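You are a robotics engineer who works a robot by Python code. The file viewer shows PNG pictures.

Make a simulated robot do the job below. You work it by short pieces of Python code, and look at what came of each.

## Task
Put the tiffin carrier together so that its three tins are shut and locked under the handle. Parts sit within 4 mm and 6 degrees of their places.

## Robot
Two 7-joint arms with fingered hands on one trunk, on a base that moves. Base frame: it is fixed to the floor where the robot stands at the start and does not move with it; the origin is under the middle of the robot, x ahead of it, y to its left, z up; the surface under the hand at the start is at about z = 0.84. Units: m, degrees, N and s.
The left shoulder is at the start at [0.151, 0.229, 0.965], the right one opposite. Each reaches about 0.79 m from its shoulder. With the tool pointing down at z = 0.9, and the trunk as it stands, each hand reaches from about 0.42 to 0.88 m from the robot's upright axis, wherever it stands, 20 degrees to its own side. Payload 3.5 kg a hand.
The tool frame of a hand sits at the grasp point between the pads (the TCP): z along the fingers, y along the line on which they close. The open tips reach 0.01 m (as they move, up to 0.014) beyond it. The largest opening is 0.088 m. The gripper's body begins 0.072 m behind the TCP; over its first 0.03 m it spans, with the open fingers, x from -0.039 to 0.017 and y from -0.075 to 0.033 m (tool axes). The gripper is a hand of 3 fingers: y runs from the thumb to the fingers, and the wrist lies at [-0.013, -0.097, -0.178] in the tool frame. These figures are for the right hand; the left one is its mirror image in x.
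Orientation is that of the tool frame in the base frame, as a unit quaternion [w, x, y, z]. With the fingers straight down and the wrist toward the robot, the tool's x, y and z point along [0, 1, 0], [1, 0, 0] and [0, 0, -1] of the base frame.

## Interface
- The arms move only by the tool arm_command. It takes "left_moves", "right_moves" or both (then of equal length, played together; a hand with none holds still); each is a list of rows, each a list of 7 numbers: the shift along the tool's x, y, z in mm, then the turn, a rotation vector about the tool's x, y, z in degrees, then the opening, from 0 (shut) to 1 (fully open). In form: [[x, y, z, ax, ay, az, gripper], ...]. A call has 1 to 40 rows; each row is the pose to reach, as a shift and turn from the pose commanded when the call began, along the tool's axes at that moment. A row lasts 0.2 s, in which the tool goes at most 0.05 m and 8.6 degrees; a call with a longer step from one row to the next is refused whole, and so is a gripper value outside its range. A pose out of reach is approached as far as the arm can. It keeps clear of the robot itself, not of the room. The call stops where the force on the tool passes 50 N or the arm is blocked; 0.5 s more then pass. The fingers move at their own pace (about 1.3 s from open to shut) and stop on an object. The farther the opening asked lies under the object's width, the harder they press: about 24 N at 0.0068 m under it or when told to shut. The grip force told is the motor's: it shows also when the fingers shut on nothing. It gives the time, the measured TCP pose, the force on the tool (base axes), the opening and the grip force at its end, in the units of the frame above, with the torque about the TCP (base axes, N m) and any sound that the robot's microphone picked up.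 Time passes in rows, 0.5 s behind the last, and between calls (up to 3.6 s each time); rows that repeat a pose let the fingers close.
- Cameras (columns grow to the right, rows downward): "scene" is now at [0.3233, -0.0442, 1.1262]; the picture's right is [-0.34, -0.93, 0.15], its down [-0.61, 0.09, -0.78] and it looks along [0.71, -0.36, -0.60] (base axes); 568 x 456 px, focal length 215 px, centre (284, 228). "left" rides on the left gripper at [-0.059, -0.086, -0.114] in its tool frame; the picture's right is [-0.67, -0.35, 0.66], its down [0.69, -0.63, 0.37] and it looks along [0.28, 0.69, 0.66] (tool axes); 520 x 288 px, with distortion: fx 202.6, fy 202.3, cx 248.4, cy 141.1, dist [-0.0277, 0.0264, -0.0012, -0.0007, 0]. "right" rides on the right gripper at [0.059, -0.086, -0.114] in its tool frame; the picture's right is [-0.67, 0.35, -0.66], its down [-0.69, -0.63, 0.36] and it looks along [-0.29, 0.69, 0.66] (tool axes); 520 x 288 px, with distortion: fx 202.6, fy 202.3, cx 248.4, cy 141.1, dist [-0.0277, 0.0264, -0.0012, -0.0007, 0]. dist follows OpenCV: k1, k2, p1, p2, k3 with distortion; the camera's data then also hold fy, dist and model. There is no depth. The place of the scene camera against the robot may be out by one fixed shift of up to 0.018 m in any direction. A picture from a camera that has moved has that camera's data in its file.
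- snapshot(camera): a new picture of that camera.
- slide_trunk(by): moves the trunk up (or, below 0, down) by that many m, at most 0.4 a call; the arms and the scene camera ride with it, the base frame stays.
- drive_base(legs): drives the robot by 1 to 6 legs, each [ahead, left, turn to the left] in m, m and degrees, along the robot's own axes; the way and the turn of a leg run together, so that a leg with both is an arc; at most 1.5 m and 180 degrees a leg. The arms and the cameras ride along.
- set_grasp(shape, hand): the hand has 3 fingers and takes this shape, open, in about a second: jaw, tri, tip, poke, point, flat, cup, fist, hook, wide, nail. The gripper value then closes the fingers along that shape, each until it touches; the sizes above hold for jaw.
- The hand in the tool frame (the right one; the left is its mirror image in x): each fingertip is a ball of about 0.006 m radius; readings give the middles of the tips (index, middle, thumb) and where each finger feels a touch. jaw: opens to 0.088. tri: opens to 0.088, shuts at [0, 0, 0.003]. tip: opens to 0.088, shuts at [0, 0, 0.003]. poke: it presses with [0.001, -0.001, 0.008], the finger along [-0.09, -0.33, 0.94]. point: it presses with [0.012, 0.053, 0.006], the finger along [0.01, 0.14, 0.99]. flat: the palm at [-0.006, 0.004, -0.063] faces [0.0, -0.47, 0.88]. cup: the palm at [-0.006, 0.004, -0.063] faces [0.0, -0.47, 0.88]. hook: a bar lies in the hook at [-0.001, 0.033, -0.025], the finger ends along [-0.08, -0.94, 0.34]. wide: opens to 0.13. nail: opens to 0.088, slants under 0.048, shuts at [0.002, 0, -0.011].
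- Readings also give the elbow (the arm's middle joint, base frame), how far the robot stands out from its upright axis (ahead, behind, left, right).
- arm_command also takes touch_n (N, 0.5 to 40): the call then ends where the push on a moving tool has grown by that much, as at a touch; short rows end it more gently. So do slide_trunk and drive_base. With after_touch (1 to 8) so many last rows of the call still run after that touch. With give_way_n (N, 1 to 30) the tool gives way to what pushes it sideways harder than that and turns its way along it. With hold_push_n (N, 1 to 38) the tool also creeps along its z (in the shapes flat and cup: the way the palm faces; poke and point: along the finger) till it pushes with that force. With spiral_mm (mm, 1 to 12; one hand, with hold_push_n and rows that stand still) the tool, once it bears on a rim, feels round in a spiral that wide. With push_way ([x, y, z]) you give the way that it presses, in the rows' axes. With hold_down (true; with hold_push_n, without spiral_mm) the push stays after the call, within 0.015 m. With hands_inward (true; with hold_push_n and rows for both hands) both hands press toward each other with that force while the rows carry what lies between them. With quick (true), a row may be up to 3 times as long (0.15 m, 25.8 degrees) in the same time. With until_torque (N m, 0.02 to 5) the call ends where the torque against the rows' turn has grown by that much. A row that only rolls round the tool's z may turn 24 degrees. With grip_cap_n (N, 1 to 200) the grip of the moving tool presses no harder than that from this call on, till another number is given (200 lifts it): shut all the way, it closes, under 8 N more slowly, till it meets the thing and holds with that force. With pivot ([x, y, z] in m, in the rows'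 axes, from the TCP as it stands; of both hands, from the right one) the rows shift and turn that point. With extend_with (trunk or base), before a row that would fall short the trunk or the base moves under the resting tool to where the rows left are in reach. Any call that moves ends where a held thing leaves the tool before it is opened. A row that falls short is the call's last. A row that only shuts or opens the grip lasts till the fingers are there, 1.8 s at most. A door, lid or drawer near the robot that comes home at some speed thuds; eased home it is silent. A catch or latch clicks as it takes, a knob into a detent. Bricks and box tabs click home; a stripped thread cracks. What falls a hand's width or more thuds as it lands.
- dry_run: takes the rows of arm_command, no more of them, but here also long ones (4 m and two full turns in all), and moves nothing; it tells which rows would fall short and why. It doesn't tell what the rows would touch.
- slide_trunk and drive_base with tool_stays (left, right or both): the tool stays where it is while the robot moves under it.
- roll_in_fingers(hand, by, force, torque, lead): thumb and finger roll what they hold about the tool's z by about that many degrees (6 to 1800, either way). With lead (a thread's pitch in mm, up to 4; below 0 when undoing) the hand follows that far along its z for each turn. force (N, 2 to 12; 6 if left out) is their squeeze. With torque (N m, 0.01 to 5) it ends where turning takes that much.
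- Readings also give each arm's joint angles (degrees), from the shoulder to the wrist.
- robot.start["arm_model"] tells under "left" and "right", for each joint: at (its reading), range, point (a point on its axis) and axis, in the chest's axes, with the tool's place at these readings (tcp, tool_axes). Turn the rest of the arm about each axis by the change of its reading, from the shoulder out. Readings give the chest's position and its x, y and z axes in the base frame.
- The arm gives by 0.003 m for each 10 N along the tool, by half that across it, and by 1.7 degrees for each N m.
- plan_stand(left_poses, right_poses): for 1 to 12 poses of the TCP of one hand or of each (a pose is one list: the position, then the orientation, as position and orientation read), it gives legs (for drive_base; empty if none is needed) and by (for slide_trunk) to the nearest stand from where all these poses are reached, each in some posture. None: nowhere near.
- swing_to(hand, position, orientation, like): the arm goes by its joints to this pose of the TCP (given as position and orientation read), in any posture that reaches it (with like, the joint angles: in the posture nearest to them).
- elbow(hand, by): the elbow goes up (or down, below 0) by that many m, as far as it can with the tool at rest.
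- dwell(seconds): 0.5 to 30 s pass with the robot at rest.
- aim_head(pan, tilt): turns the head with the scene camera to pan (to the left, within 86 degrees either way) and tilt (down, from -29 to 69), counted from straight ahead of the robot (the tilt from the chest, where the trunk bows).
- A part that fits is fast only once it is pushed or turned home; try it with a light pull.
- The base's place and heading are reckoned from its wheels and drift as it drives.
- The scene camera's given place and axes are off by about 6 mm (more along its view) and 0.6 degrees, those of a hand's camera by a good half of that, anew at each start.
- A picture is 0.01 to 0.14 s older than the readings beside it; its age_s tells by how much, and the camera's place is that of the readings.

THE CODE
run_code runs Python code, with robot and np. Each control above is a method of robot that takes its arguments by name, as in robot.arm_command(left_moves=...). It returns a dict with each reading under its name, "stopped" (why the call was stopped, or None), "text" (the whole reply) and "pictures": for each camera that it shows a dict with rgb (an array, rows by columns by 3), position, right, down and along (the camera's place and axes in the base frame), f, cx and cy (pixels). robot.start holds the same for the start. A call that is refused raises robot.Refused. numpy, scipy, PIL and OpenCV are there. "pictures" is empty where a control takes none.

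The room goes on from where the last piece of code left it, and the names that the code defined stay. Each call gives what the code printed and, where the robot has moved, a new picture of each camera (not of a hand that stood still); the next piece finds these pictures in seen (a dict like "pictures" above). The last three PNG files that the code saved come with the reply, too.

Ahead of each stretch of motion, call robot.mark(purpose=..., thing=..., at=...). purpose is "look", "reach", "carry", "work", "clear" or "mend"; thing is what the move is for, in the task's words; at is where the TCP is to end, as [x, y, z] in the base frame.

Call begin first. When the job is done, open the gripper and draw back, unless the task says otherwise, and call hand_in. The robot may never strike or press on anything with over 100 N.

Request:
begin()

```text
The code runs in /workdir/runs/start0.
time_s: 0.0
left_position: [0.4655, 0.042, 1.1502]
left_orientation: [-0.001, 0.707, 0.707, -0.001]
left_contact_force: [-0.3, -0.1, 0.0]
left_ft_torque: [-0.01, 0.01, 0.01]
left_finger_gap: 0.0878
left_grasp_force: 0.0
left_shape: jaw
left_fingertips: [[-0.0054, 0.0487, 0.002], [0.0095, 0.0501, 0.0026], [-0.0007, -0.05, 0.0006]]
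left_joint angles: [170.2, 55.4, -83.4, 89.7, 153.0, -125.3, 114.9]
left_elbow: [0.3074, 0.3105, 1.2107]
right_position: [0.4821, -0.3131, 1.1522]
right_orientation: [-0.001, 0.707, 0.707, 0.001]
right_contact_force: [-0.1, -0.1, -0.6]
right_ft_torque: [0.02, 0.01, 0.02]
right_finger_gap: 0.0875
right_grasp_force: 0.2
right_shape: jaw
right_fingertips: [[0.0049, 0.0491, 0.0024], [-0.0086, 0.0492, 0.0022], [0.0007, -0.0504, 0.001]]
right_joint angles: [147.2, 89.7, -58.1, 93.2, 160.0, -150.3, 101.0]
right_elbow: [0.2775, -0.4648, 1.1029]
trunk travel left (down, up): [-0.05, 0.405]
robot x, y, heading: [-0.0057, -0.0006, 0.0]
stands out: [0.547, 0.247, 0.372, 0.537]
chest position: [0.0999, -0.0005, 0.9471]
chest axes: [[0.9081, 0.0004, -0.4188], [0.0, 1.0, 0.001], [0.4188, -0.0009, 0.9081]]
head pan, tilt: [-21.8, 14.3]
at 0 s; pictures: scene, right, left
```

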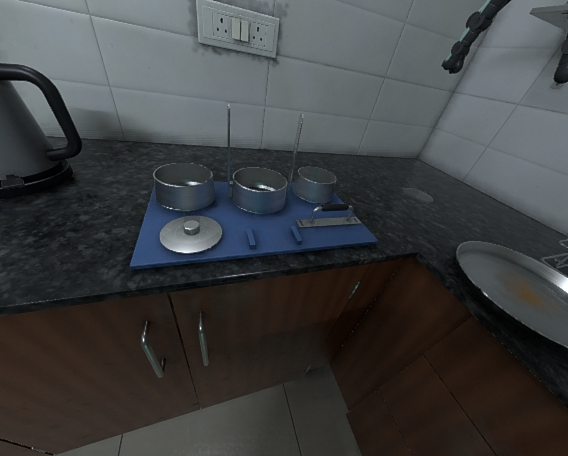

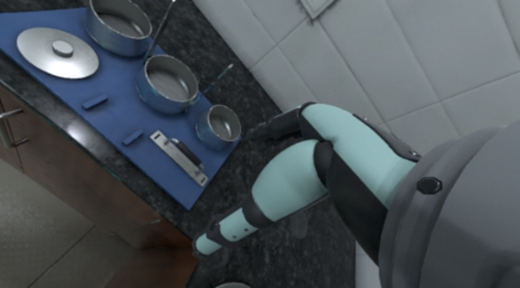

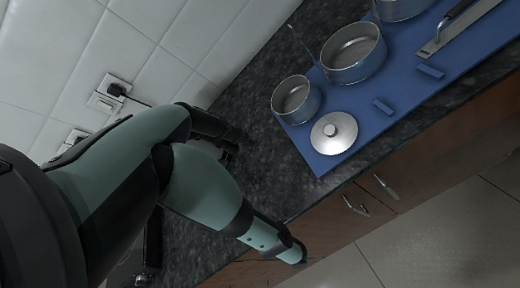

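```python
from PIL import Image
import cv2, os
print(robot.start.keys())
print(robot.start['text'] if 'text' in robot.start else '')
P=robot.start['pictures']
for k,v in P.items():
    print(k,{a:(b if a!='rgb' else b.shape) for a,b in v.items()})
def crop(pic,box,s,name):
    im=Image.fromarray(pic['rgb']).crop(box)
    im=im.resize((im.width*s,im.height*s),Image.LANCZOS); im.save(name)
crop(P['scene'],(120,90,400,280),5,'a.png')
crop(P['right'],(0,0,270,220),5,'b.png')
crop(P['left'],(260,0,520,190),5,'c.png')
print(robot.start['arm_model'])
```

```text
dict_keys(['stopped', 'text', 'time_s', 'left_position', 'left_orientation', 'left_contact_force', 'left_ft_torque', 'left_finger_gap', 'left_grasp_force', 'left_shape', 'left_fingertips', 'left_joint angles', 'left_elbow', 'right_position', 'right_orientation', 'right_contact_force', 'right_ft_torque', 'right_finger_gap', 'right_grasp_force', 'right_shape', 'right_fingertips', 'right_joint angles', 'right_elbow', 'trunk travel left (down, up)', 'robot x, y, heading', 'stands out', 'chest position', 'chest axes', 'head pan, tilt', 'pictures', 'arm_model'])
time_s: 0.0
left_position: [0.4655, 0.042, 1.1502]
left_orientation: [-0.001, 0.707, 0.707, -0.001]
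left_contact_force: [-0.3, -0.1, 0.0]
left_ft_torque: [-0.01, 0.01, 0.01]
left_finger_gap: 0.0878
left_grasp_force: 0.0
left_shape: jaw
left_fingertips: [[-0.0054, 0.0487, 0.002], [0.0095, 0.0501, 0.0026], [-0.0007, -0.05, 0.0006]]
left_joint angles: [170.2, 55.4, -83.4, 89.7, 153.0, -125.3, 114.9]
left_elbow: [0.3074, 0.3105, 1.2107]
right_position: [0.4821, -0.3131, 1.1522]
right_orientation: [-0.001, 0.707, 0.707, 0.001]
right_contact_force: [-0.1, -0.1, -0.6]
right_ft_torque: [0.02, 0.01, 0.02]
right_finger_gap: 0.0875
right_grasp_force: 0.2
right_shape: jaw
right_fingertips: [[0.0049, 0.0491, 0.0024], [-0.0086, 0.0492, 0.0022], [0.0007, -0.0504, 0.001]]
right_joint angles: [147.2, 89.7, -58.1, 93.2, 160.0, -150.3, 101.0]
right_elbow: [0.2775, -0.4648, 1.1029]
trunk travel left (down, up): [-0.05, 0.405]
robot x, y, heading: [-0.0057, -0.0006, 0.0]
stands out: [0.547, 0.247, 0.372, 0.537]
chest position: [0.0999, -0.0005, 0.9471]
chest axes: [[0.9081, 0.0004, -0.4188], [0.0, 1.0, 0.001], [0.4188, -0.0009, 0.9081]]
head pan, tilt: [-21.8, 14.3]
scene {'position': array([ 0.3233, -0.0442,  1.1262]), 'right': array([-0.3365, -0.9289,  0.1543]), 'down': array([-0.6146,  0.0925, -0.7834]), 'along': array([ 0.7134, -0.3585, -0.6021]), 'f': 215.2, 'cx': 284.0, 'cy': 228.0, 'age_s': 0.031, 'rgb': (456, 568, 3)}
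right {'position': array([ 0.3984, -0.2547,  1.2652]), 'right': array([ 0.3485, -0.6711,  0.6543]), 'down': array([-0.6302, -0.6846, -0.3664]), 'along': array([ 0.6939, -0.2846, -0.6615]), 'f': 202.6, 'cx': 248.4, 'cy': 141.1, 'fy': 202.3, 'dist': array([-0.0277,  0.0264, -0.0012, -0.0007,  0.    ]), 'model': 'radial', 'age_s': 0.022, 'rgb': (288, 520, 3)}
left {'position': array([ 0.3797, -0.0166,  1.2646]), 'right': array([-0.3488, -0.6689, -0.6564]), 'down': array([-0.6296,  0.6861, -0.3646]), 'along': array([ 0.6943,  0.2862, -0.6604]), 'f': 202.6, 'cx': 248.4, 'cy': 141.1, 'fy': 202.3, 'dist': array([-0.0277,  0.0264, -0.0012, -0.0007,  0.    ]), 'model': 'radial', 'age_s': 0.032, 'rgb': (288, 520, 3)}
{'left': {'at': [170.22, 55.39, -83.4, 89.69, 152.97, -125.32, 114.87], 'range': [[-66.0, 170.0], [-23.0, 147.0], [-147.0, 147.0], [2.0, 144.0], [-164.0, 164.0], [-164.0, 164.0], [-172.0, 172.0]], 'point': [[0.0354, 0.1739, -0.0003], [0.0387, 0.2296, 0.0374], [0.0503, 0.2624, 0.1208], [0.0773, 0.312, 0.3259], [0.0801, 0.2377, 0.3866], [0.0781, 0.0573, 0.4589], [0.1267, 0.0573, 0.433]], 'axis': [[0.001, -0.9556, -0.2947], [-0.9862, -0.0497, 0.1578], [-0.1294, -0.3628, -0.9229], [0.9915, -0.0576, -0.1164], [0.0102, 0.9282, -0.3721], [-0.8107, 0.3639, -0.4587], [-0.8827, 0.0006, 0.47]], 'slides': [False, False, False, False, False, False, False], 'tcp': [0.241, 0.0445, 0.3386], 'tool_axes': [[0.0002, 1.0, -0.0009], [0.9066, 0.0002, 0.4221], [0.4221, -0.0009, -0.9066]]}, 'right': {'at': [147.21, 89.66, -58.06, 93.2, 160.03, -150.28, 101.0], 'range': [[-66.0, 170.0], [-23.0, 147.0], [-147.0, 147.0], [2.0, 144.0], [-164.0, 164.0], [-164.0, 164.0], [-172.0, 172.0]], 'point': [[0.0353, -0.1721, 0.0], [0.0459, -0.2287, 0.0351], [0.0604, -0.3042, 0.0826], [0.0939, -0.465, 0.2177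], [0.0968, -0.4355, 0.309], [0.0931, -0.3234, 0.4678], [0.1416, -0.3235, 0.4419]], 'axis': [[-0.0017, -0.9551, 0.2963], [0.8429, -0.1608, -0.5134], [0.1604, -0.8357, 0.5252], [-0.987, -0.1413, 0.0766], [-0.0191, 0.5765, 0.8169], [0.8409, 0.1653, 0.5153], [0.8828, -0.0007, -0.4698]], 'slides': [False, False, False, False, False, False, False], 'tcp': [0.256, -0.3109, 0.3475], 'tool_axes': [[0.0004, 1.0, -0.0007], [0.9065, 0.0, 0.4223], [0.4223, -0.0008, -0.9065]]}}
at 0 s; pictures: a.png, b.png, c.png
```

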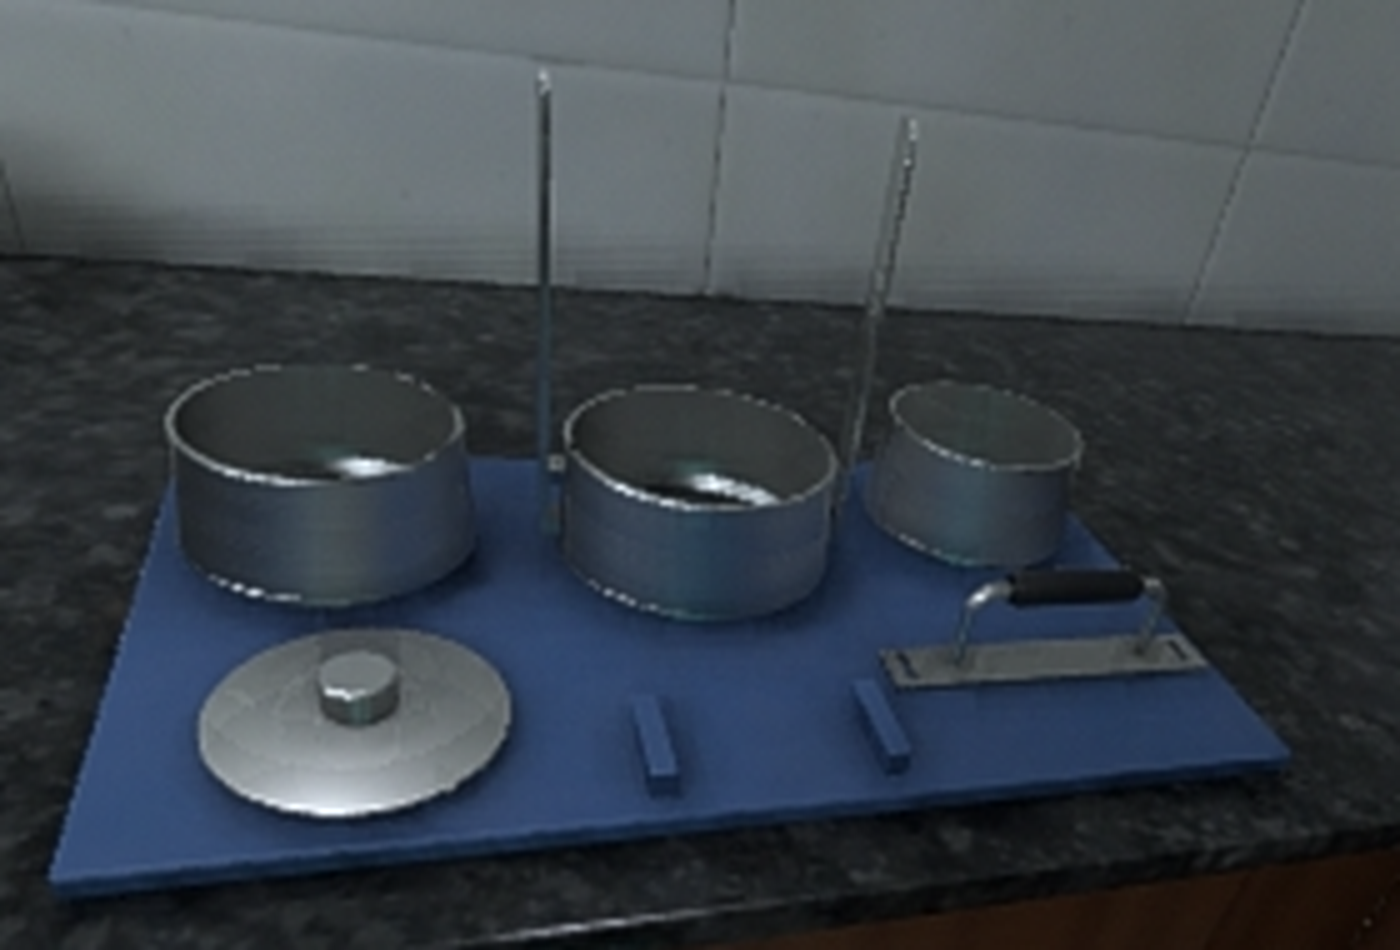

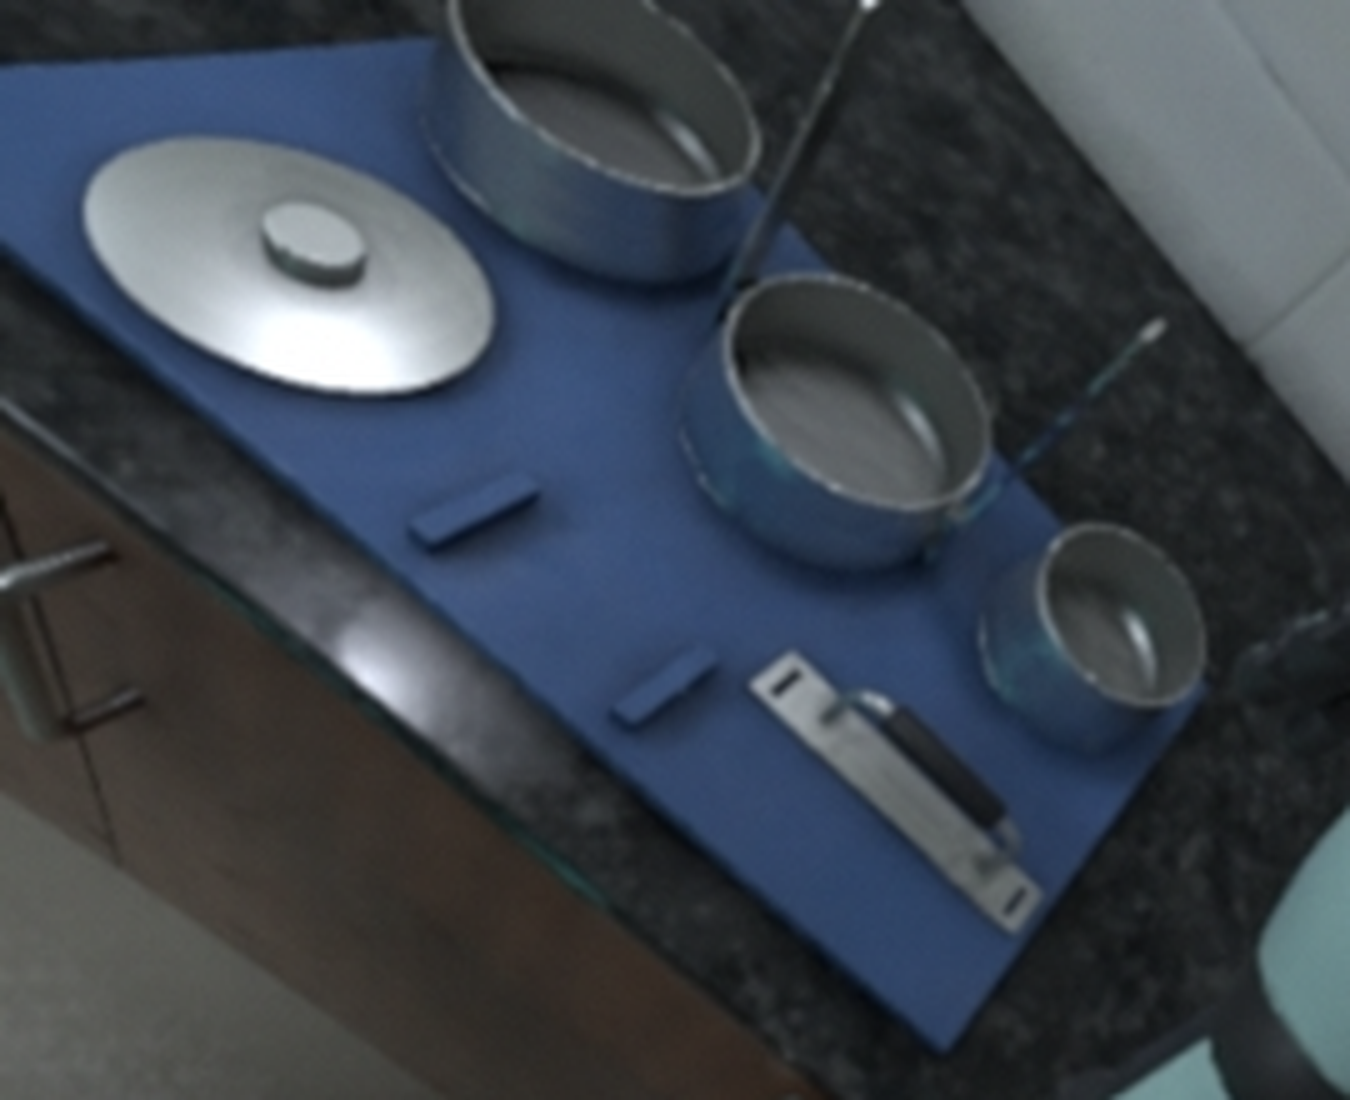

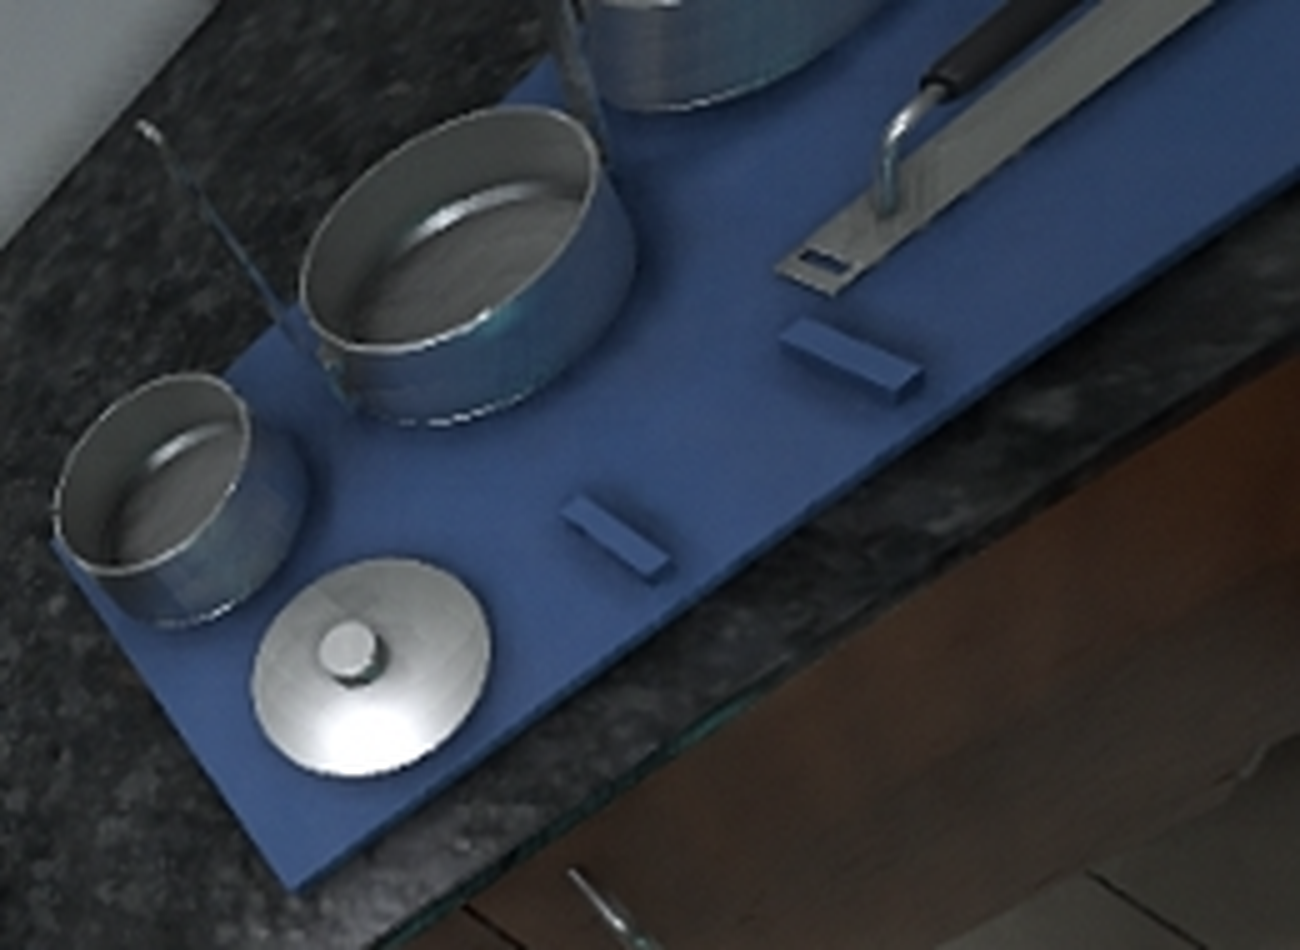

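```python
def avg(cam,n=8):
    ps=[robot.snapshot(camera=cam) for _ in range(n)]
    ps=[p['pictures'][cam] if 'pictures' in p else p for p in ps]
    q=dict(ps[-1]); q['rgb']=np.mean([p['rgb'].astype(float) for p in ps],0)
    q['diff']=float(np.mean(np.abs(ps[0]['rgb'].astype(float)-ps[-1]['rgb'])))
    return q
r=robot.snapshot(camera='scene'); print(r.keys()); print(r.get('text'))
S0=avg('scene');R0=avg('right');L0=avg('left')
print(S0['diff'],R0['diff'],L0['diff'])
def KD(p):
    K=np.array([[p['f'],0,p['cx']],[0,p.get('fy',p['f']),p['cy']],[0,0,1.]])
    return K,np.array(p.get('dist',np.zeros(5)),float)
def Rm(p): return np.array([p['right'],p['down'],p['along']],float)
def proj(p,X):
    X=np.atleast_2d(np.array(X,float)); K,D=KD(p)
    c=(X-p['position'])@Rm(p).T
    u,_=cv2.projectPoints(c.reshape(-1,1,3),np.zeros(3),np.zeros(3),K,D)
    return u.reshape(-1,2)
def ray(p,uv):
    K,D=KD(p)
    n=cv2.undistortPoints(np.array(uv,float).reshape(-1,1,2),K,D).reshape(-1,2)
    d=np.c_[n,np.ones(len(n))]@Rm(p)
    return d/np.linalg.norm(d,axis=1)[:,None]
def onz(p,uv,z):
    d=ray(p,uv); t=(z-p['position'][2])/d[:,2]
    return p['position']+d*t[:,None]
def tri(obs):
    A=np.zeros((3,3));b=np.zeros(3)
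    for p,uv in obs:
        d=ray(p,uv)[0];M=np.eye(3)-np.outer(d,d);A+=M;b+=M@p['position']
    X=np.linalg.solve(A,b)
    return X,[np.round(proj(p,X)[0]-uv,1) for p,uv in obs]
def view(p,box,s,name,curves=(),gain=1.0,gamma=1.0,grid=True):
    a=np.clip(((np.array(p['rgb'],float)/255*gain)**gamma)*255,0,255).astype(np.uint8)
    x0,y0,x1,y1=box
    im=cv2.resize(a[y0:y1,x0:x1],None,fx=s,fy=s,interpolation=cv2.INTER_CUBIC)
    im=np.ascontiguousarray(im)
    if grid:
        st=10 if s>=6 else 20
        for x in range((x0//st+1)*st,x1,st):
            X=int((x-x0+.5)*s); cv2.line(im,(X,0),(X,8),(255,255,0),1); cv2.putText(im,str(x),(X-12,20),0,0.4,(255,255,0),1)
        for y in range((y0//st+1)*st,y1,st):
            Y=int((y-y0+.5)*s); cv2.line(im,(0,Y),(8,Y),(255,255,0),1); cv2.putText(im,str(y),(10,Y+4),0,0.4,(255,255,0),1)
    for c in curves:
        col=(255,0,0)
        if isinstance(c,tuple): c,col=c
        u=(proj(p,c)-[x0,y0]+.5)*s
        for q in u:
            if np.all(np.abs(q)<1e4): cv2.circle(im,(int(q[0]),int(q[1])),1,col,-1)
    Image.fromarray(im).save(name)
view(S0,(140,90,270,270),8,'a.png',gamma=0.7)
view(S0,(260,100,390,260),8,'b.png',gamma=0.7)
view(R0,(110,0,260,220),6,'c.png',gamma=0.7)
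```

```text
dict_keys(['stopped', 'text', 'taken', 'pictures'])
taken
0.8070407091672844 3.561162304131054 0.8408831908831909
at 0 s; pictures: a.png, b.png, c.png
```

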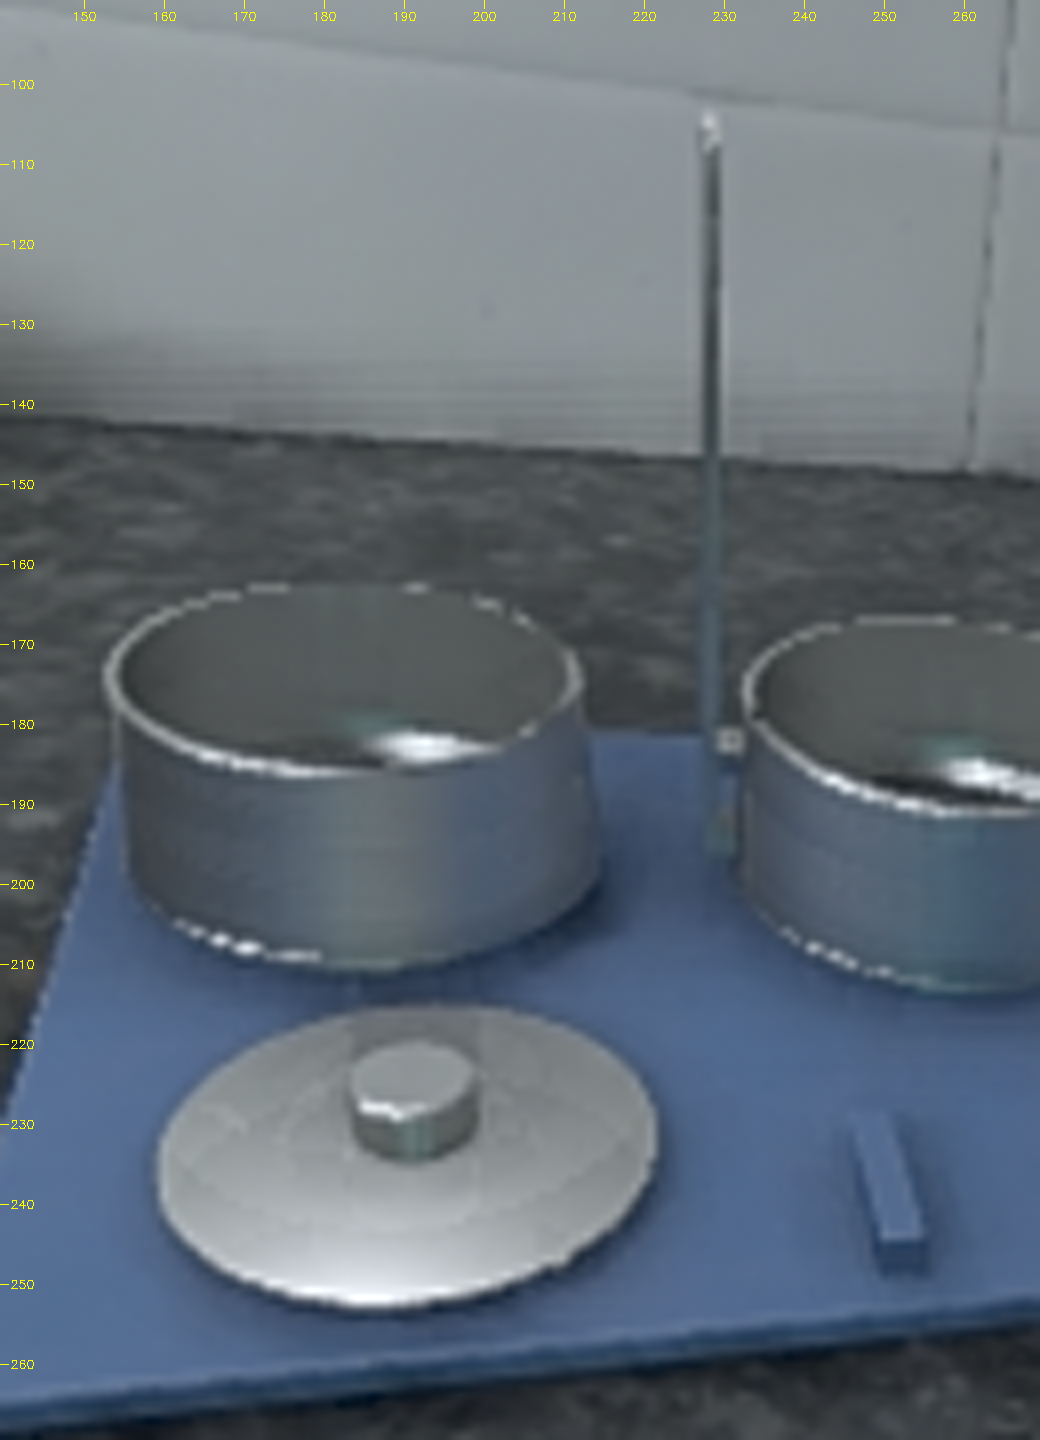

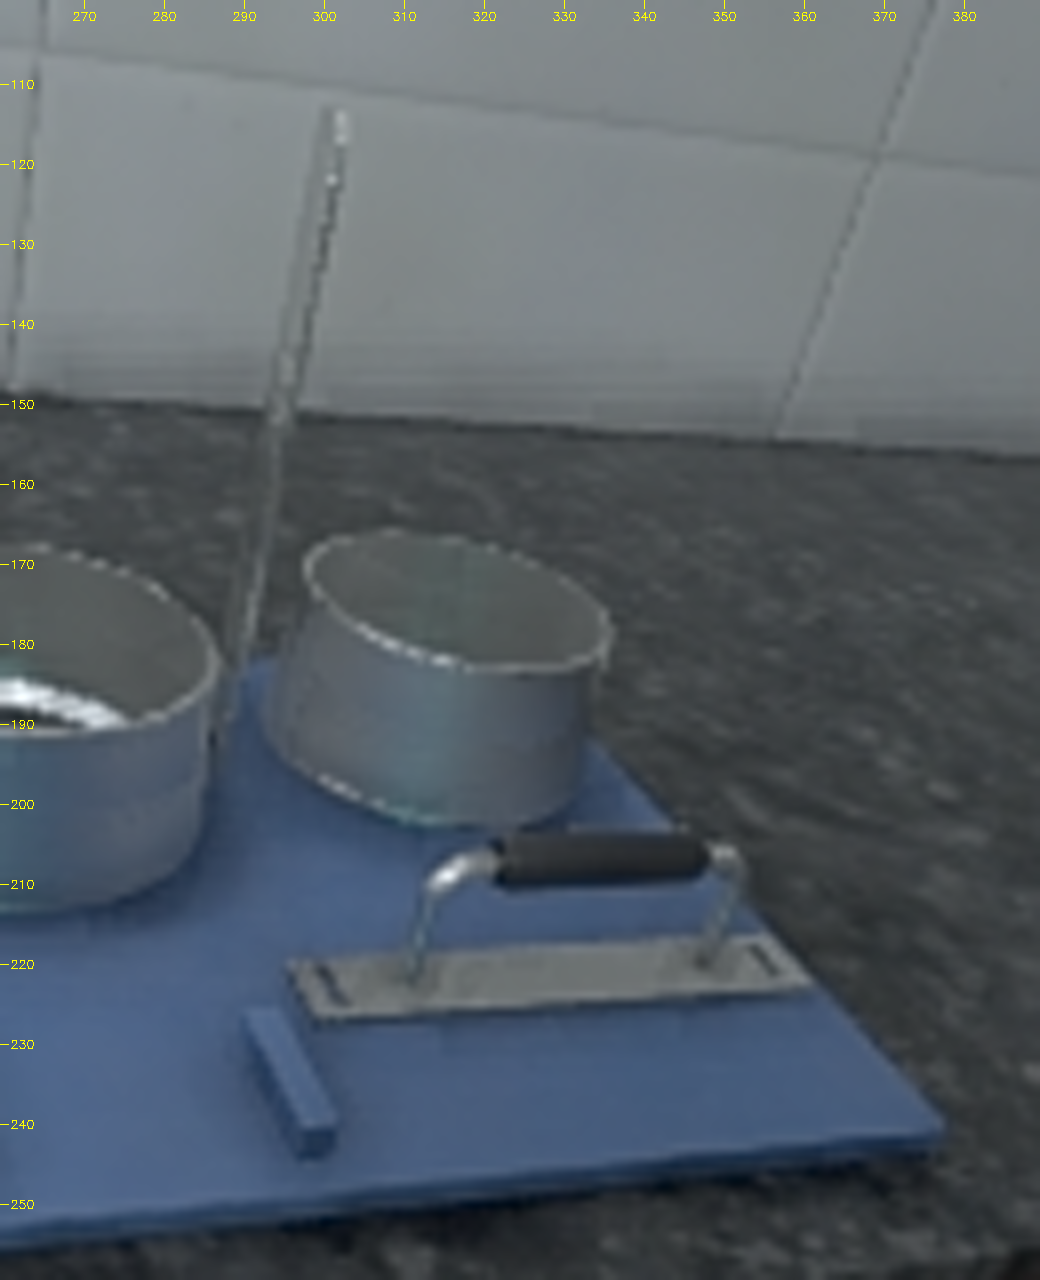

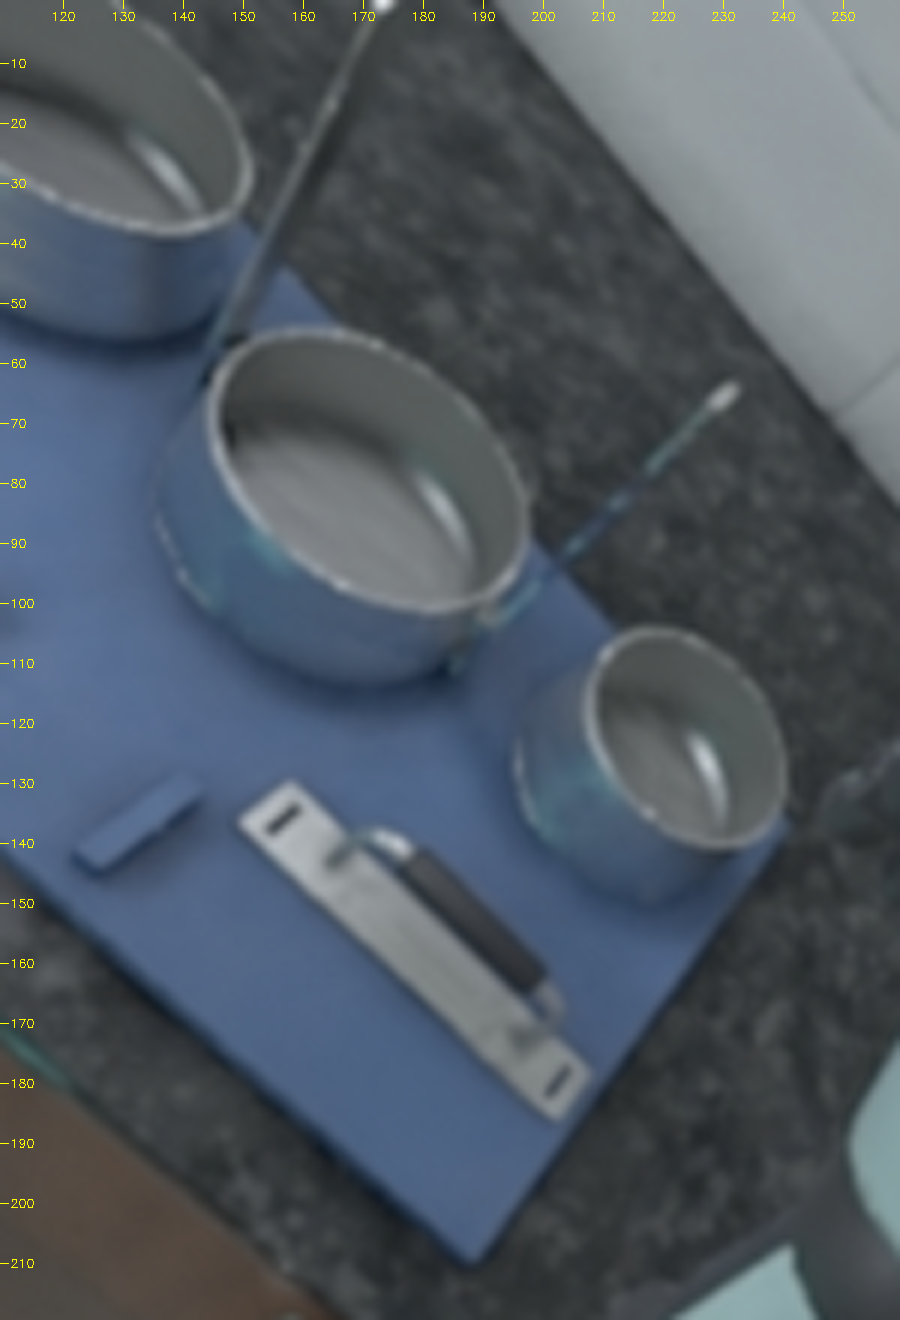

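```python
view(R0,(0,0,160,150),8,'a.png',gamma=0.7)
view(L0,(260,10,400,190),8,'b.png',gamma=0.7)
view(L0,(360,0,520,130),8,'c.png',gamma=0.7)
```

```text
at 0 s; pictures: a.png, b.png, c.png
```

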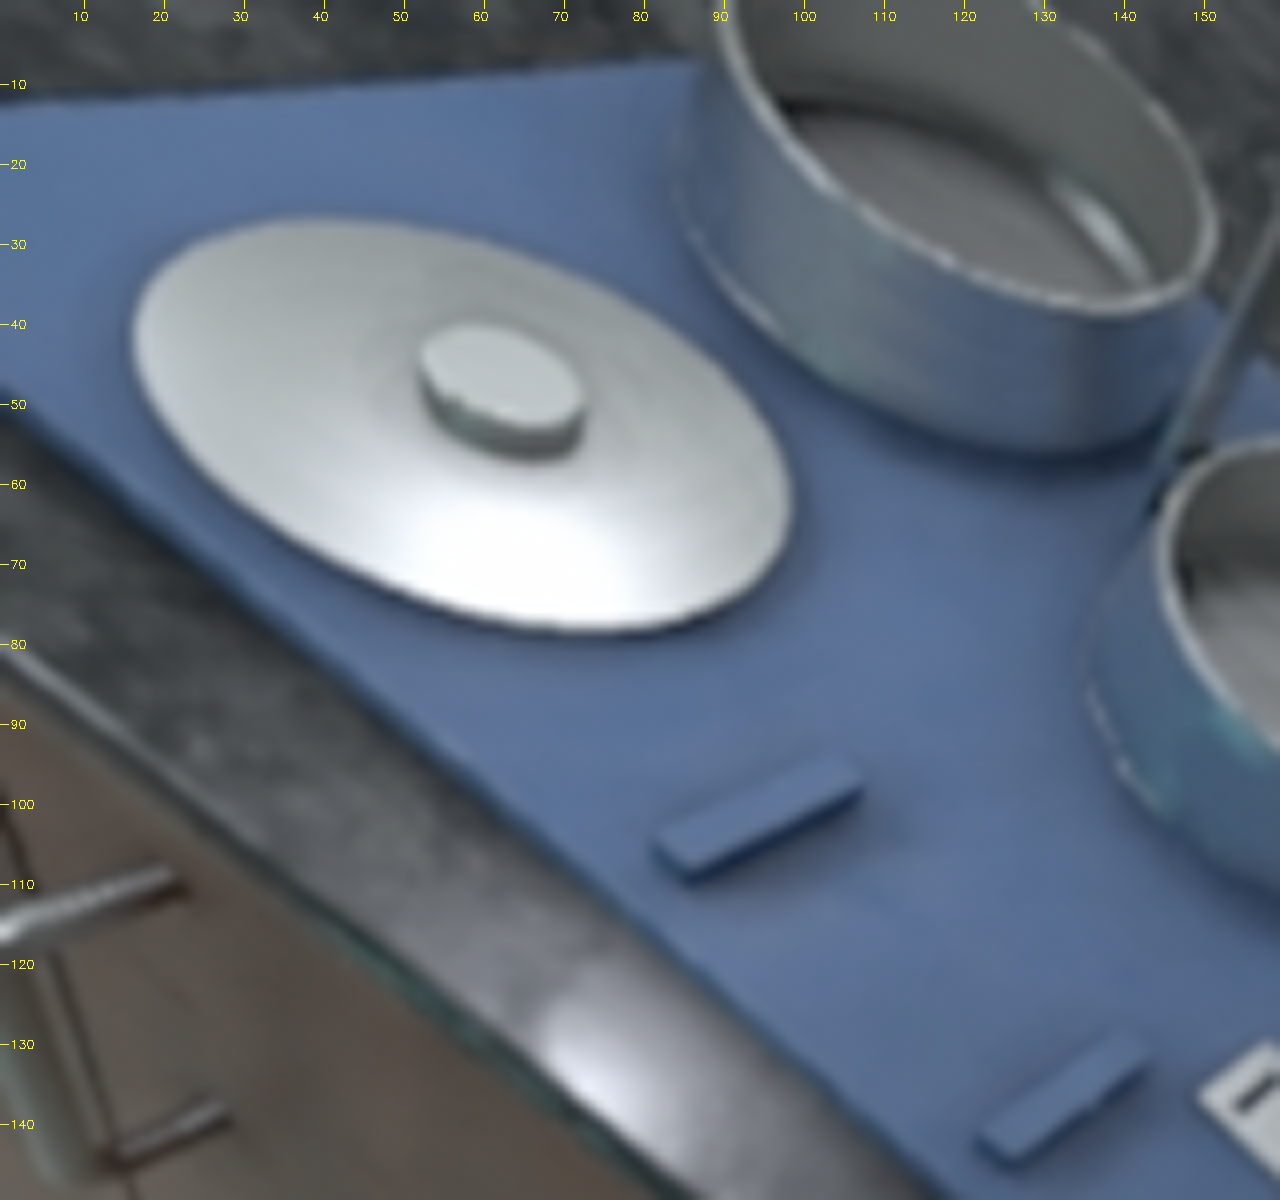

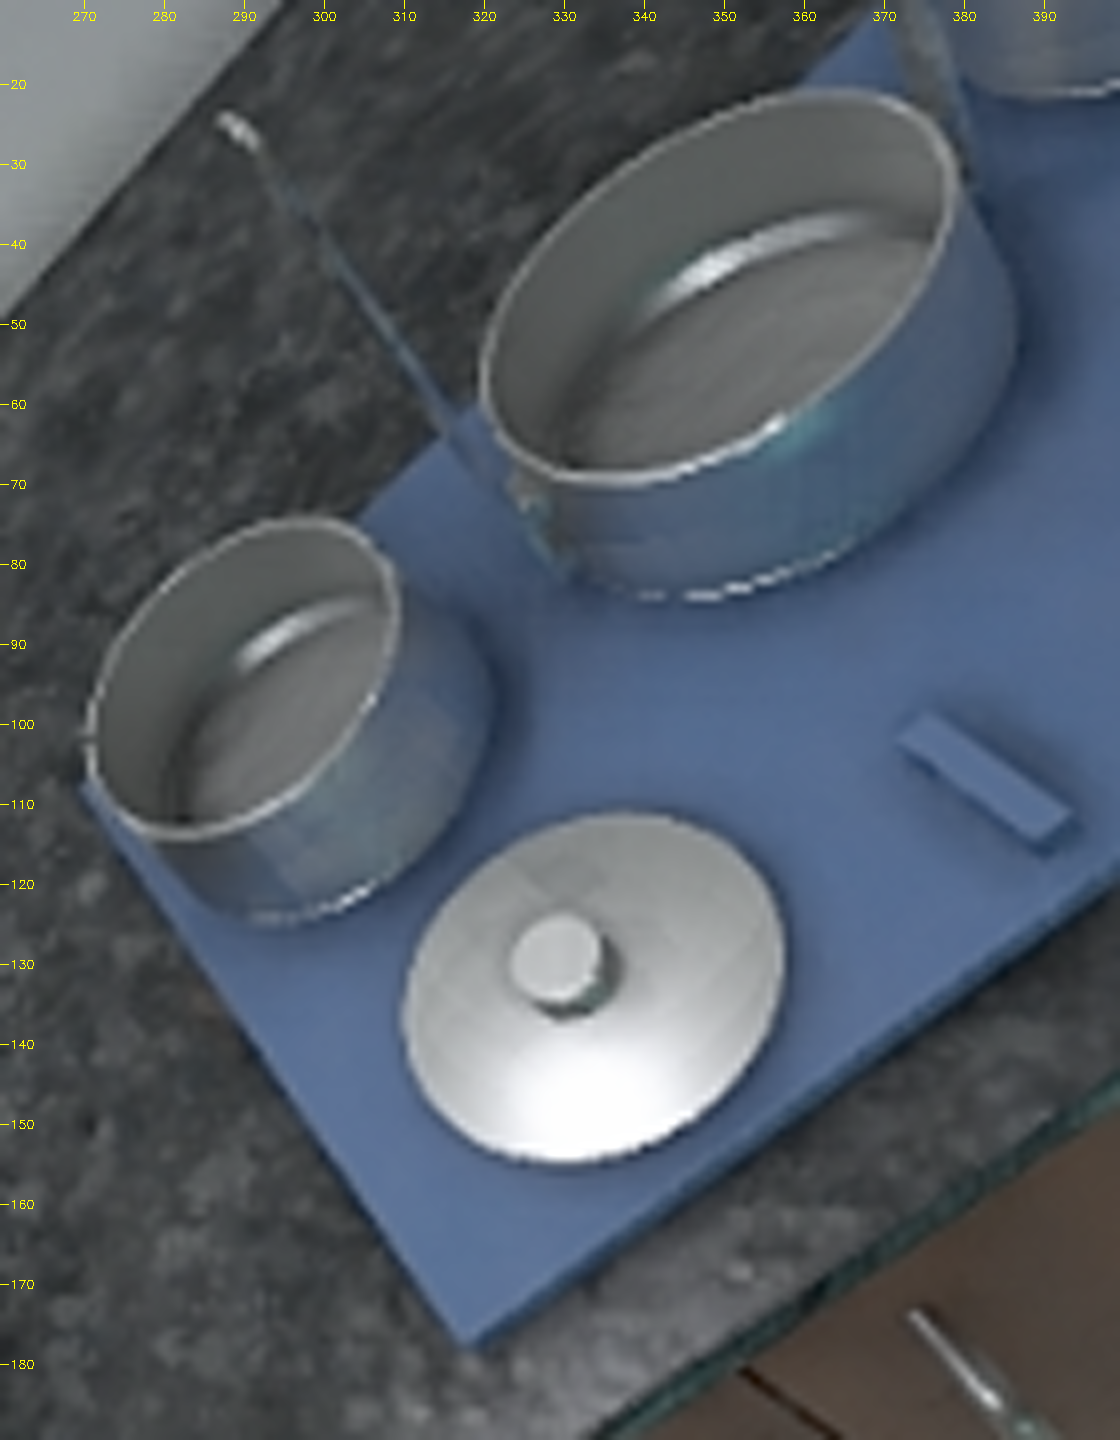

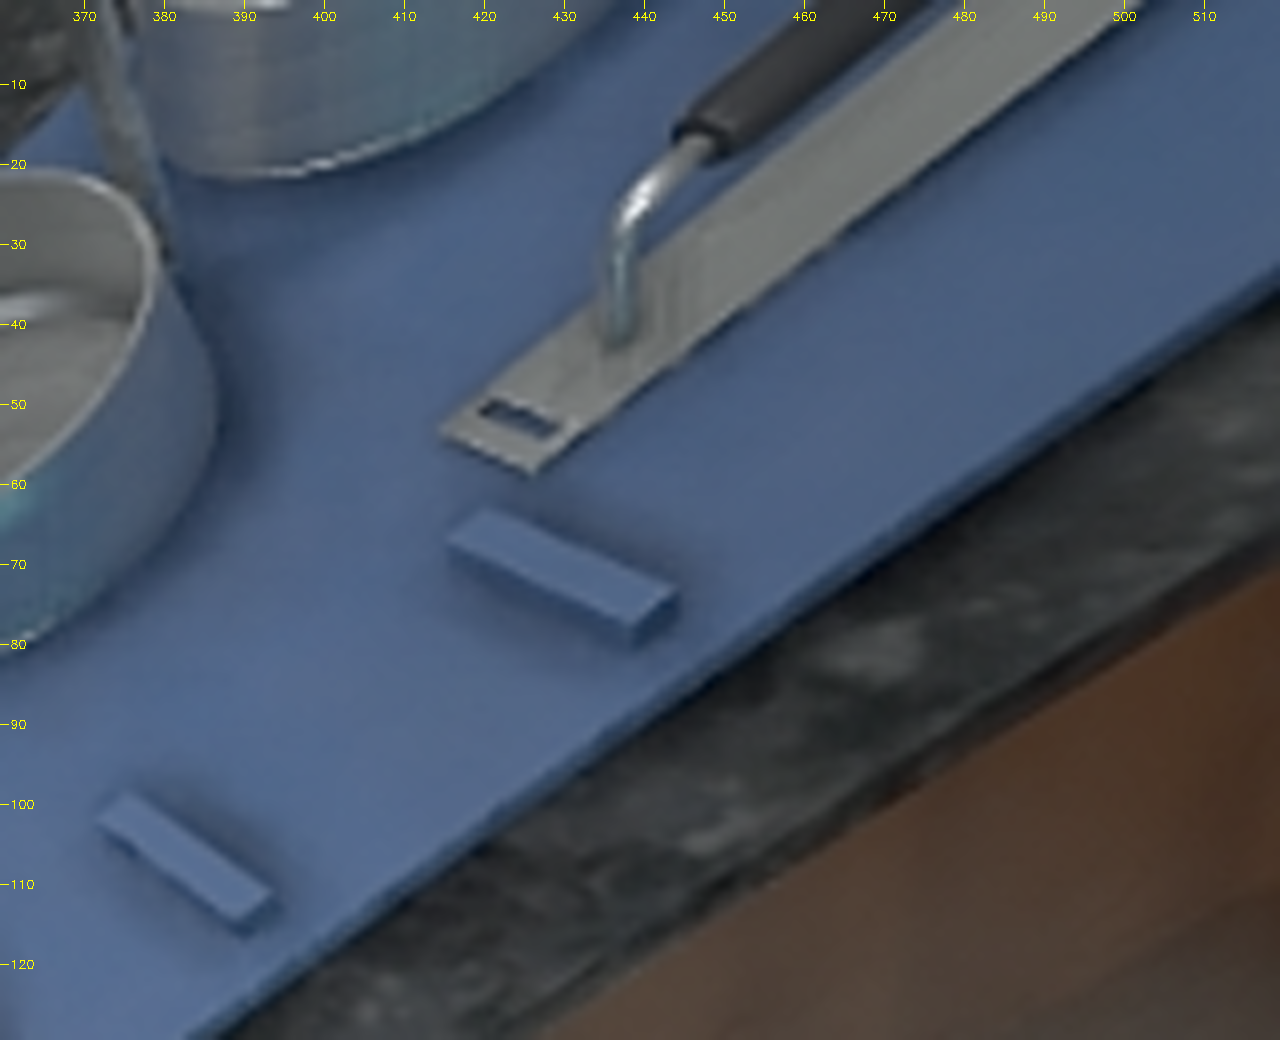

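```python
np.set_printoptions(precision=4,suppress=True,linewidth=150)
pts={
'knob':dict(S=(191.1,224.5),R=(62.1,46.4),L=(329.0,129.25)),
'slotL':dict(S=(300.75,222.6),R=(156.7,136.2),L=(424.5,51.75)),
'slotR':dict(S=(355,219.5),R=(202.5,179.8)),
'tipL':dict(S=(228.1,103.5),L=(287.3,24.1)),
'tipR':dict(S=(301.5,113.2),R=(232,63.7)),
'matNL':dict(S=(129.9,265.5),L=(317.6,177)),
'matNR':dict(S=(377.6,240.1),R=(188.2,209.8)),
'blkL':dict(S=(255.25,244.25),R=(85.5,108),L=(393.5,111)),
'blkR':dict(S=(301.4,240.4),R=(126,143.3),L=(444,73.5)),
}
C=dict(S=S0,R=R0,L=L0)
for k,v in pts.items():
    X,e=tri([(C[c],np.array(u)) for c,u in v.items()])
    print(k,X,e)
    if 'R' in v and 'L' in v: print('   RL',tri([(C[c],np.array(v[c])) for c in 'RL']))
```

```text
knob [ 0.6284 -0.0288  0.891 ] [array([-0.4,  2.4]), array([-1.4, -1.8]), array([ 0.2, -2.1])]
   RL (array([ 0.6334, -0.0257,  0.8799]), [array([-0.4,  0.3]), array([-0.4, -0.3])])
slotL [ 0.6269 -0.2365  0.874 ] [array([1.7, 2. ]), array([-0.6, -1.6]), array([-1.4, -1.2])]
   RL (array([ 0.6284, -0.2394,  0.867 ]), [array([-0.2,  0.2]), array([-0.4, -0.2])])
slotR [ 0.6228 -0.3701  0.8732] [array([1.6, 1.4]), array([ 0.4, -2.1])]
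tipL [ 0.7352 -0.1041  1.0587] [array([-0.5,  0.1]), array([ 0.3, -0.5])]
tipR [ 0.7335 -0.2415  1.0552] [array([0.7, 1. ]), array([ 0.2, -1.2])]
matNL [0.568  0.0527 0.8798] [array([-3.,  1.]), array([ 0.8, -1.5])]
matNR [ 0.5539 -0.3807  0.8698] [array([2.1, 1.6]), array([ 0.5, -2.6])]
blkL [ 0.5746 -0.1259  0.8799] [array([0.6, 2.4]), array([-1.3, -1.4]), array([-0.6, -2.2])]
   RL (array([ 0.577 , -0.1259,  0.8705]), [array([-0.6,  0.5]), array([-0.7, -0.5])])
blkR [ 0.5699 -0.2107  0.8805] [array([1.5, 1.9]), array([-1.3, -0.8]), array([-2.3, -1.7])]
   RL (array([ 0.5704, -0.2126,  0.8748]), [array([-0.9,  0.9]), array([-1.4, -0.7])])
at 0 s; pictures: none, as the robot has not moved
```

```python
from scipy.optimize import least_squares
from scipy.spatial.transform import Rotation as Rot
from scipy.ndimage import map_coordinates, gaussian_filter
def px(box0,s,L): return np.array([[box0[0]+x/s-.5,box0[1]+y/s-.5] for x,y in L])
rims={
'A':dict(S=px((140,90),8,[(110,675),(140,630),(220,597),(270,587),(415,588),(487,604),(550,640),(575,680),(528,735),(310,771),(240,762),(170,738),(125,705)]),
         R=px((0,0),8,[(725,20),(745,80),(790,145),(870,215),(960,268),(1050,298),(1110,305),(1180,282),(1210,225),(1195,170),(1160,110),(1085,35)]),
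         L=px((260,10),8,[(92,735),(105,665),(160,590),(230,540),(300,521),(360,535),(395,600),(375,695),(320,775),(240,825),(180,835),(120,810)])),
'B':dict(S=np.r_[px((140,90),8,[(748,690),(775,650),(830,628),(910,621),(995,628),(780,742),(830,780),(910,805),(990,811)]),px((260,100),8,[(120,570),(165,593),(213,665),(160,715),(60,733)])],
         R=px((110,0),6,[(213,410),(235,355),(310,331),(375,343),(440,385),(500,450),(527,520),(500,585),(440,608),(340,584),(265,525),(225,465)]),
         L=px((260,10),8,[(485,385),(510,305),(580,215),(690,130),(830,93),(910,108),(950,180),(930,265),(860,360),(775,427),(680,470),(610,480),(520,455)])),
'C':dict(S=px((260,100),8,[(308,568),(335,541),(395,532),(490,547),(560,583),(608,630),(570,663),(500,668),(440,661),(375,637),(330,605)]),
         R=px((110,0),6,[(590,710),(610,650),(660,630),(720,655),(770,715),(785,775),(765,830),(720,846),(650,813),(605,760)])),
'lid':dict(S=px((140,90),8,[(158,1165),(200,1090),(300,1030),(440,1005),(580,1035),(657,1130),(620,1210),(520,1278),(380,1306),(250,1280),(180,1228)]),
         R=px((0,0),8,[(133,345),(170,260),(320,217),(480,240),(640,315),(750,405),(793,500),(740,595),(590,632),(440,605),(290,535),(175,435)]),
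         L=px((260,10),8,[(404,1020),(430,925),(520,840),(630,812),(735,850),(785,955),(755,1060),(670,1138),(565,1163),(470,1135),(420,1080)])),
}
def adj(p,d):
    q=dict(p); R=Rm(p); U,_,Vt=np.linalg.svd(R); R=U@Vt
    q['position']=np.array(p['position'])+d[:3]@R
    R2=Rot.from_rotvec(d[3:6]).as_matrix().T@R
    q['right'],q['down'],q['along']=R2
    return q
def circ(c,n=120):
    t=np.linspace(0,2*np.pi,n,endpoint=False)
    return np.c_[c[0]+c[3]*np.cos(t),c[1]+c[3]*np.sin(t),np.full(n,c[2])]
def circres(p,uv,c):
    X=onz(p,uv,c[2]); d=X[:,:2]-c[:2]; a=np.arctan2(d[:,1],d[:,0])
    f=lambda a:proj(p,np.c_[c[0]+c[3]*np.cos(a),c[1]+c[3]*np.sin(a),np.full(len(a),c[2])])
    u0=f(a);t=f(a+1e-3)-u0;t/=np.linalg.norm(t,axis=1)[:,None]
    e=uv-u0
    return e[:,0]*t[:,1]-e[:,1]*t[:,0]
pk=list(pts); rk=list(rims)
x0=np.r_[np.zeros(18),np.concatenate([tri([(C[c],np.array(u)) for c,u in pts[k].items()])[0] for k in pk]),
  [.74,-.02,.91,.055],[.73,-.17,.91,.055],[.74,-.32,.91,.05],[.63,-.03,.865,.055]]
def unpack(x):
    cams={c:adj(C[c],x[6*i:6*i+6]) for i,c in enumerate('SRL')}
    P_=dict(zip(pk,x[18:18+3*len(pk)].reshape(-1,3)));Q=dict(zip(rk,x[18+3*len(pk):].reshape(-1,4)))
    return cams,P_,Q
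def res(x):
    cams,P_,Q=unpack(x); r=[]
    r+=list(x[:3]/0.011)+list(x[3:6]/np.radians(.5))
    for i in (6,12): r+=list(x[i:i+3]/0.0025)+list(x[i+3:i+6]/np.radians(.3))
    for k in pk:
        for c,u in pts[k].items(): r+=list((proj(cams[c],P_[k])[0]-u)/0.5)
    for k in rk:
        for c,u in rims[k].items(): r+=list(circres(cams[c],u,Q[k])/0.5)
    r+=[(P_['matNL'][2]-P_['matNR'][2])/.0005,(P_['slotL'][2]-P_['slotR'][2])/.0005,(P_['tipL'][2]-P_['tipR'][2])/.0005,(P_['blkL'][2]-P_['blkR'][2])/.0005]
    return np.array(r)
so=least_squares(res,x0,x_scale=0.001)
cams,P_,Q=unpack(so.x)
print(so.cost,len(so.fun)); print(so.x[:18].reshape(3,6))
for k in pk: print(k,P_[k])
for k in rk: print(k,Q[k])
cov=np.linalg.inv(so.jac.T@so.jac); print(np.sqrt(np.diag(cov))[18:])
```

```text
24.395163135455135 197
[[-0.0034  0.0068 -0.0097 -0.0082  0.0071  0.0006]
 [ 0.0004  0.0006 -0.0024  0.0017 -0.0014 -0.0006]
 [ 0.0005 -0.0012  0.0027 -0.0031 -0.0041  0.0013]]
knob [ 0.6326 -0.024   0.8812]
slotL [ 0.6314 -0.2379  0.8628]
slotR [ 0.6233 -0.3749  0.8628]
tipL [ 0.7465 -0.104   1.0516]
tipR [ 0.7359 -0.242   1.0516]
matNL [0.5781 0.0621 0.8579]
matNR [ 0.553  -0.3867  0.858 ]
blkL [ 0.5777 -0.1239  0.869 ]
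blkR [ 0.5728 -0.2117  0.8691]
A [ 0.7639 -0.0179  0.9138  0.0538]
B [ 0.7374 -0.1726  0.914   0.0583]
C [ 0.7548 -0.3255  0.9141  0.0486]
lid [ 0.6339 -0.0241  0.8632  0.051 ]
[0.0052 0.003  0.0073 0.0051 0.003  0.0077 0.0051 0.0051 0.0077 0.0073 0.0024 0.0045 0.0069 0.003  0.0044 0.0044 0.0042 0.0078 0.0039 0.0052 0.0078
 0.0041 0.0022 0.0073 0.004  0.0026 0.0073 0.0074 0.0032 0.0068 0.001  0.0068 0.0025 0.0067 0.0011 0.0074 0.0043 0.0069 0.001  0.0052 0.003  0.0077
 0.0009]
at 0 s; pictures: none, as the robot has not moved
```

```python
zm=0.858
cur=[]
for k in 'ABC':
    cur.append((circ(Q[k]),(255,0,0))); c=Q[k].copy(); c[2]=zm; cur.append((circ(c,60),(0,255,0)))
view(cams['S'],(145,150,345,220),8,'a.png',cur,gamma=0.7)
view(cams['R'],(80,0,250,160),8,'b.png',cur,gamma=0.7)
view(cams['L'],(260,0,440,135),8,'c.png',cur,gamma=0.7)
```

```text
at 0 s; pictures: a.png, b.png, c.png
```

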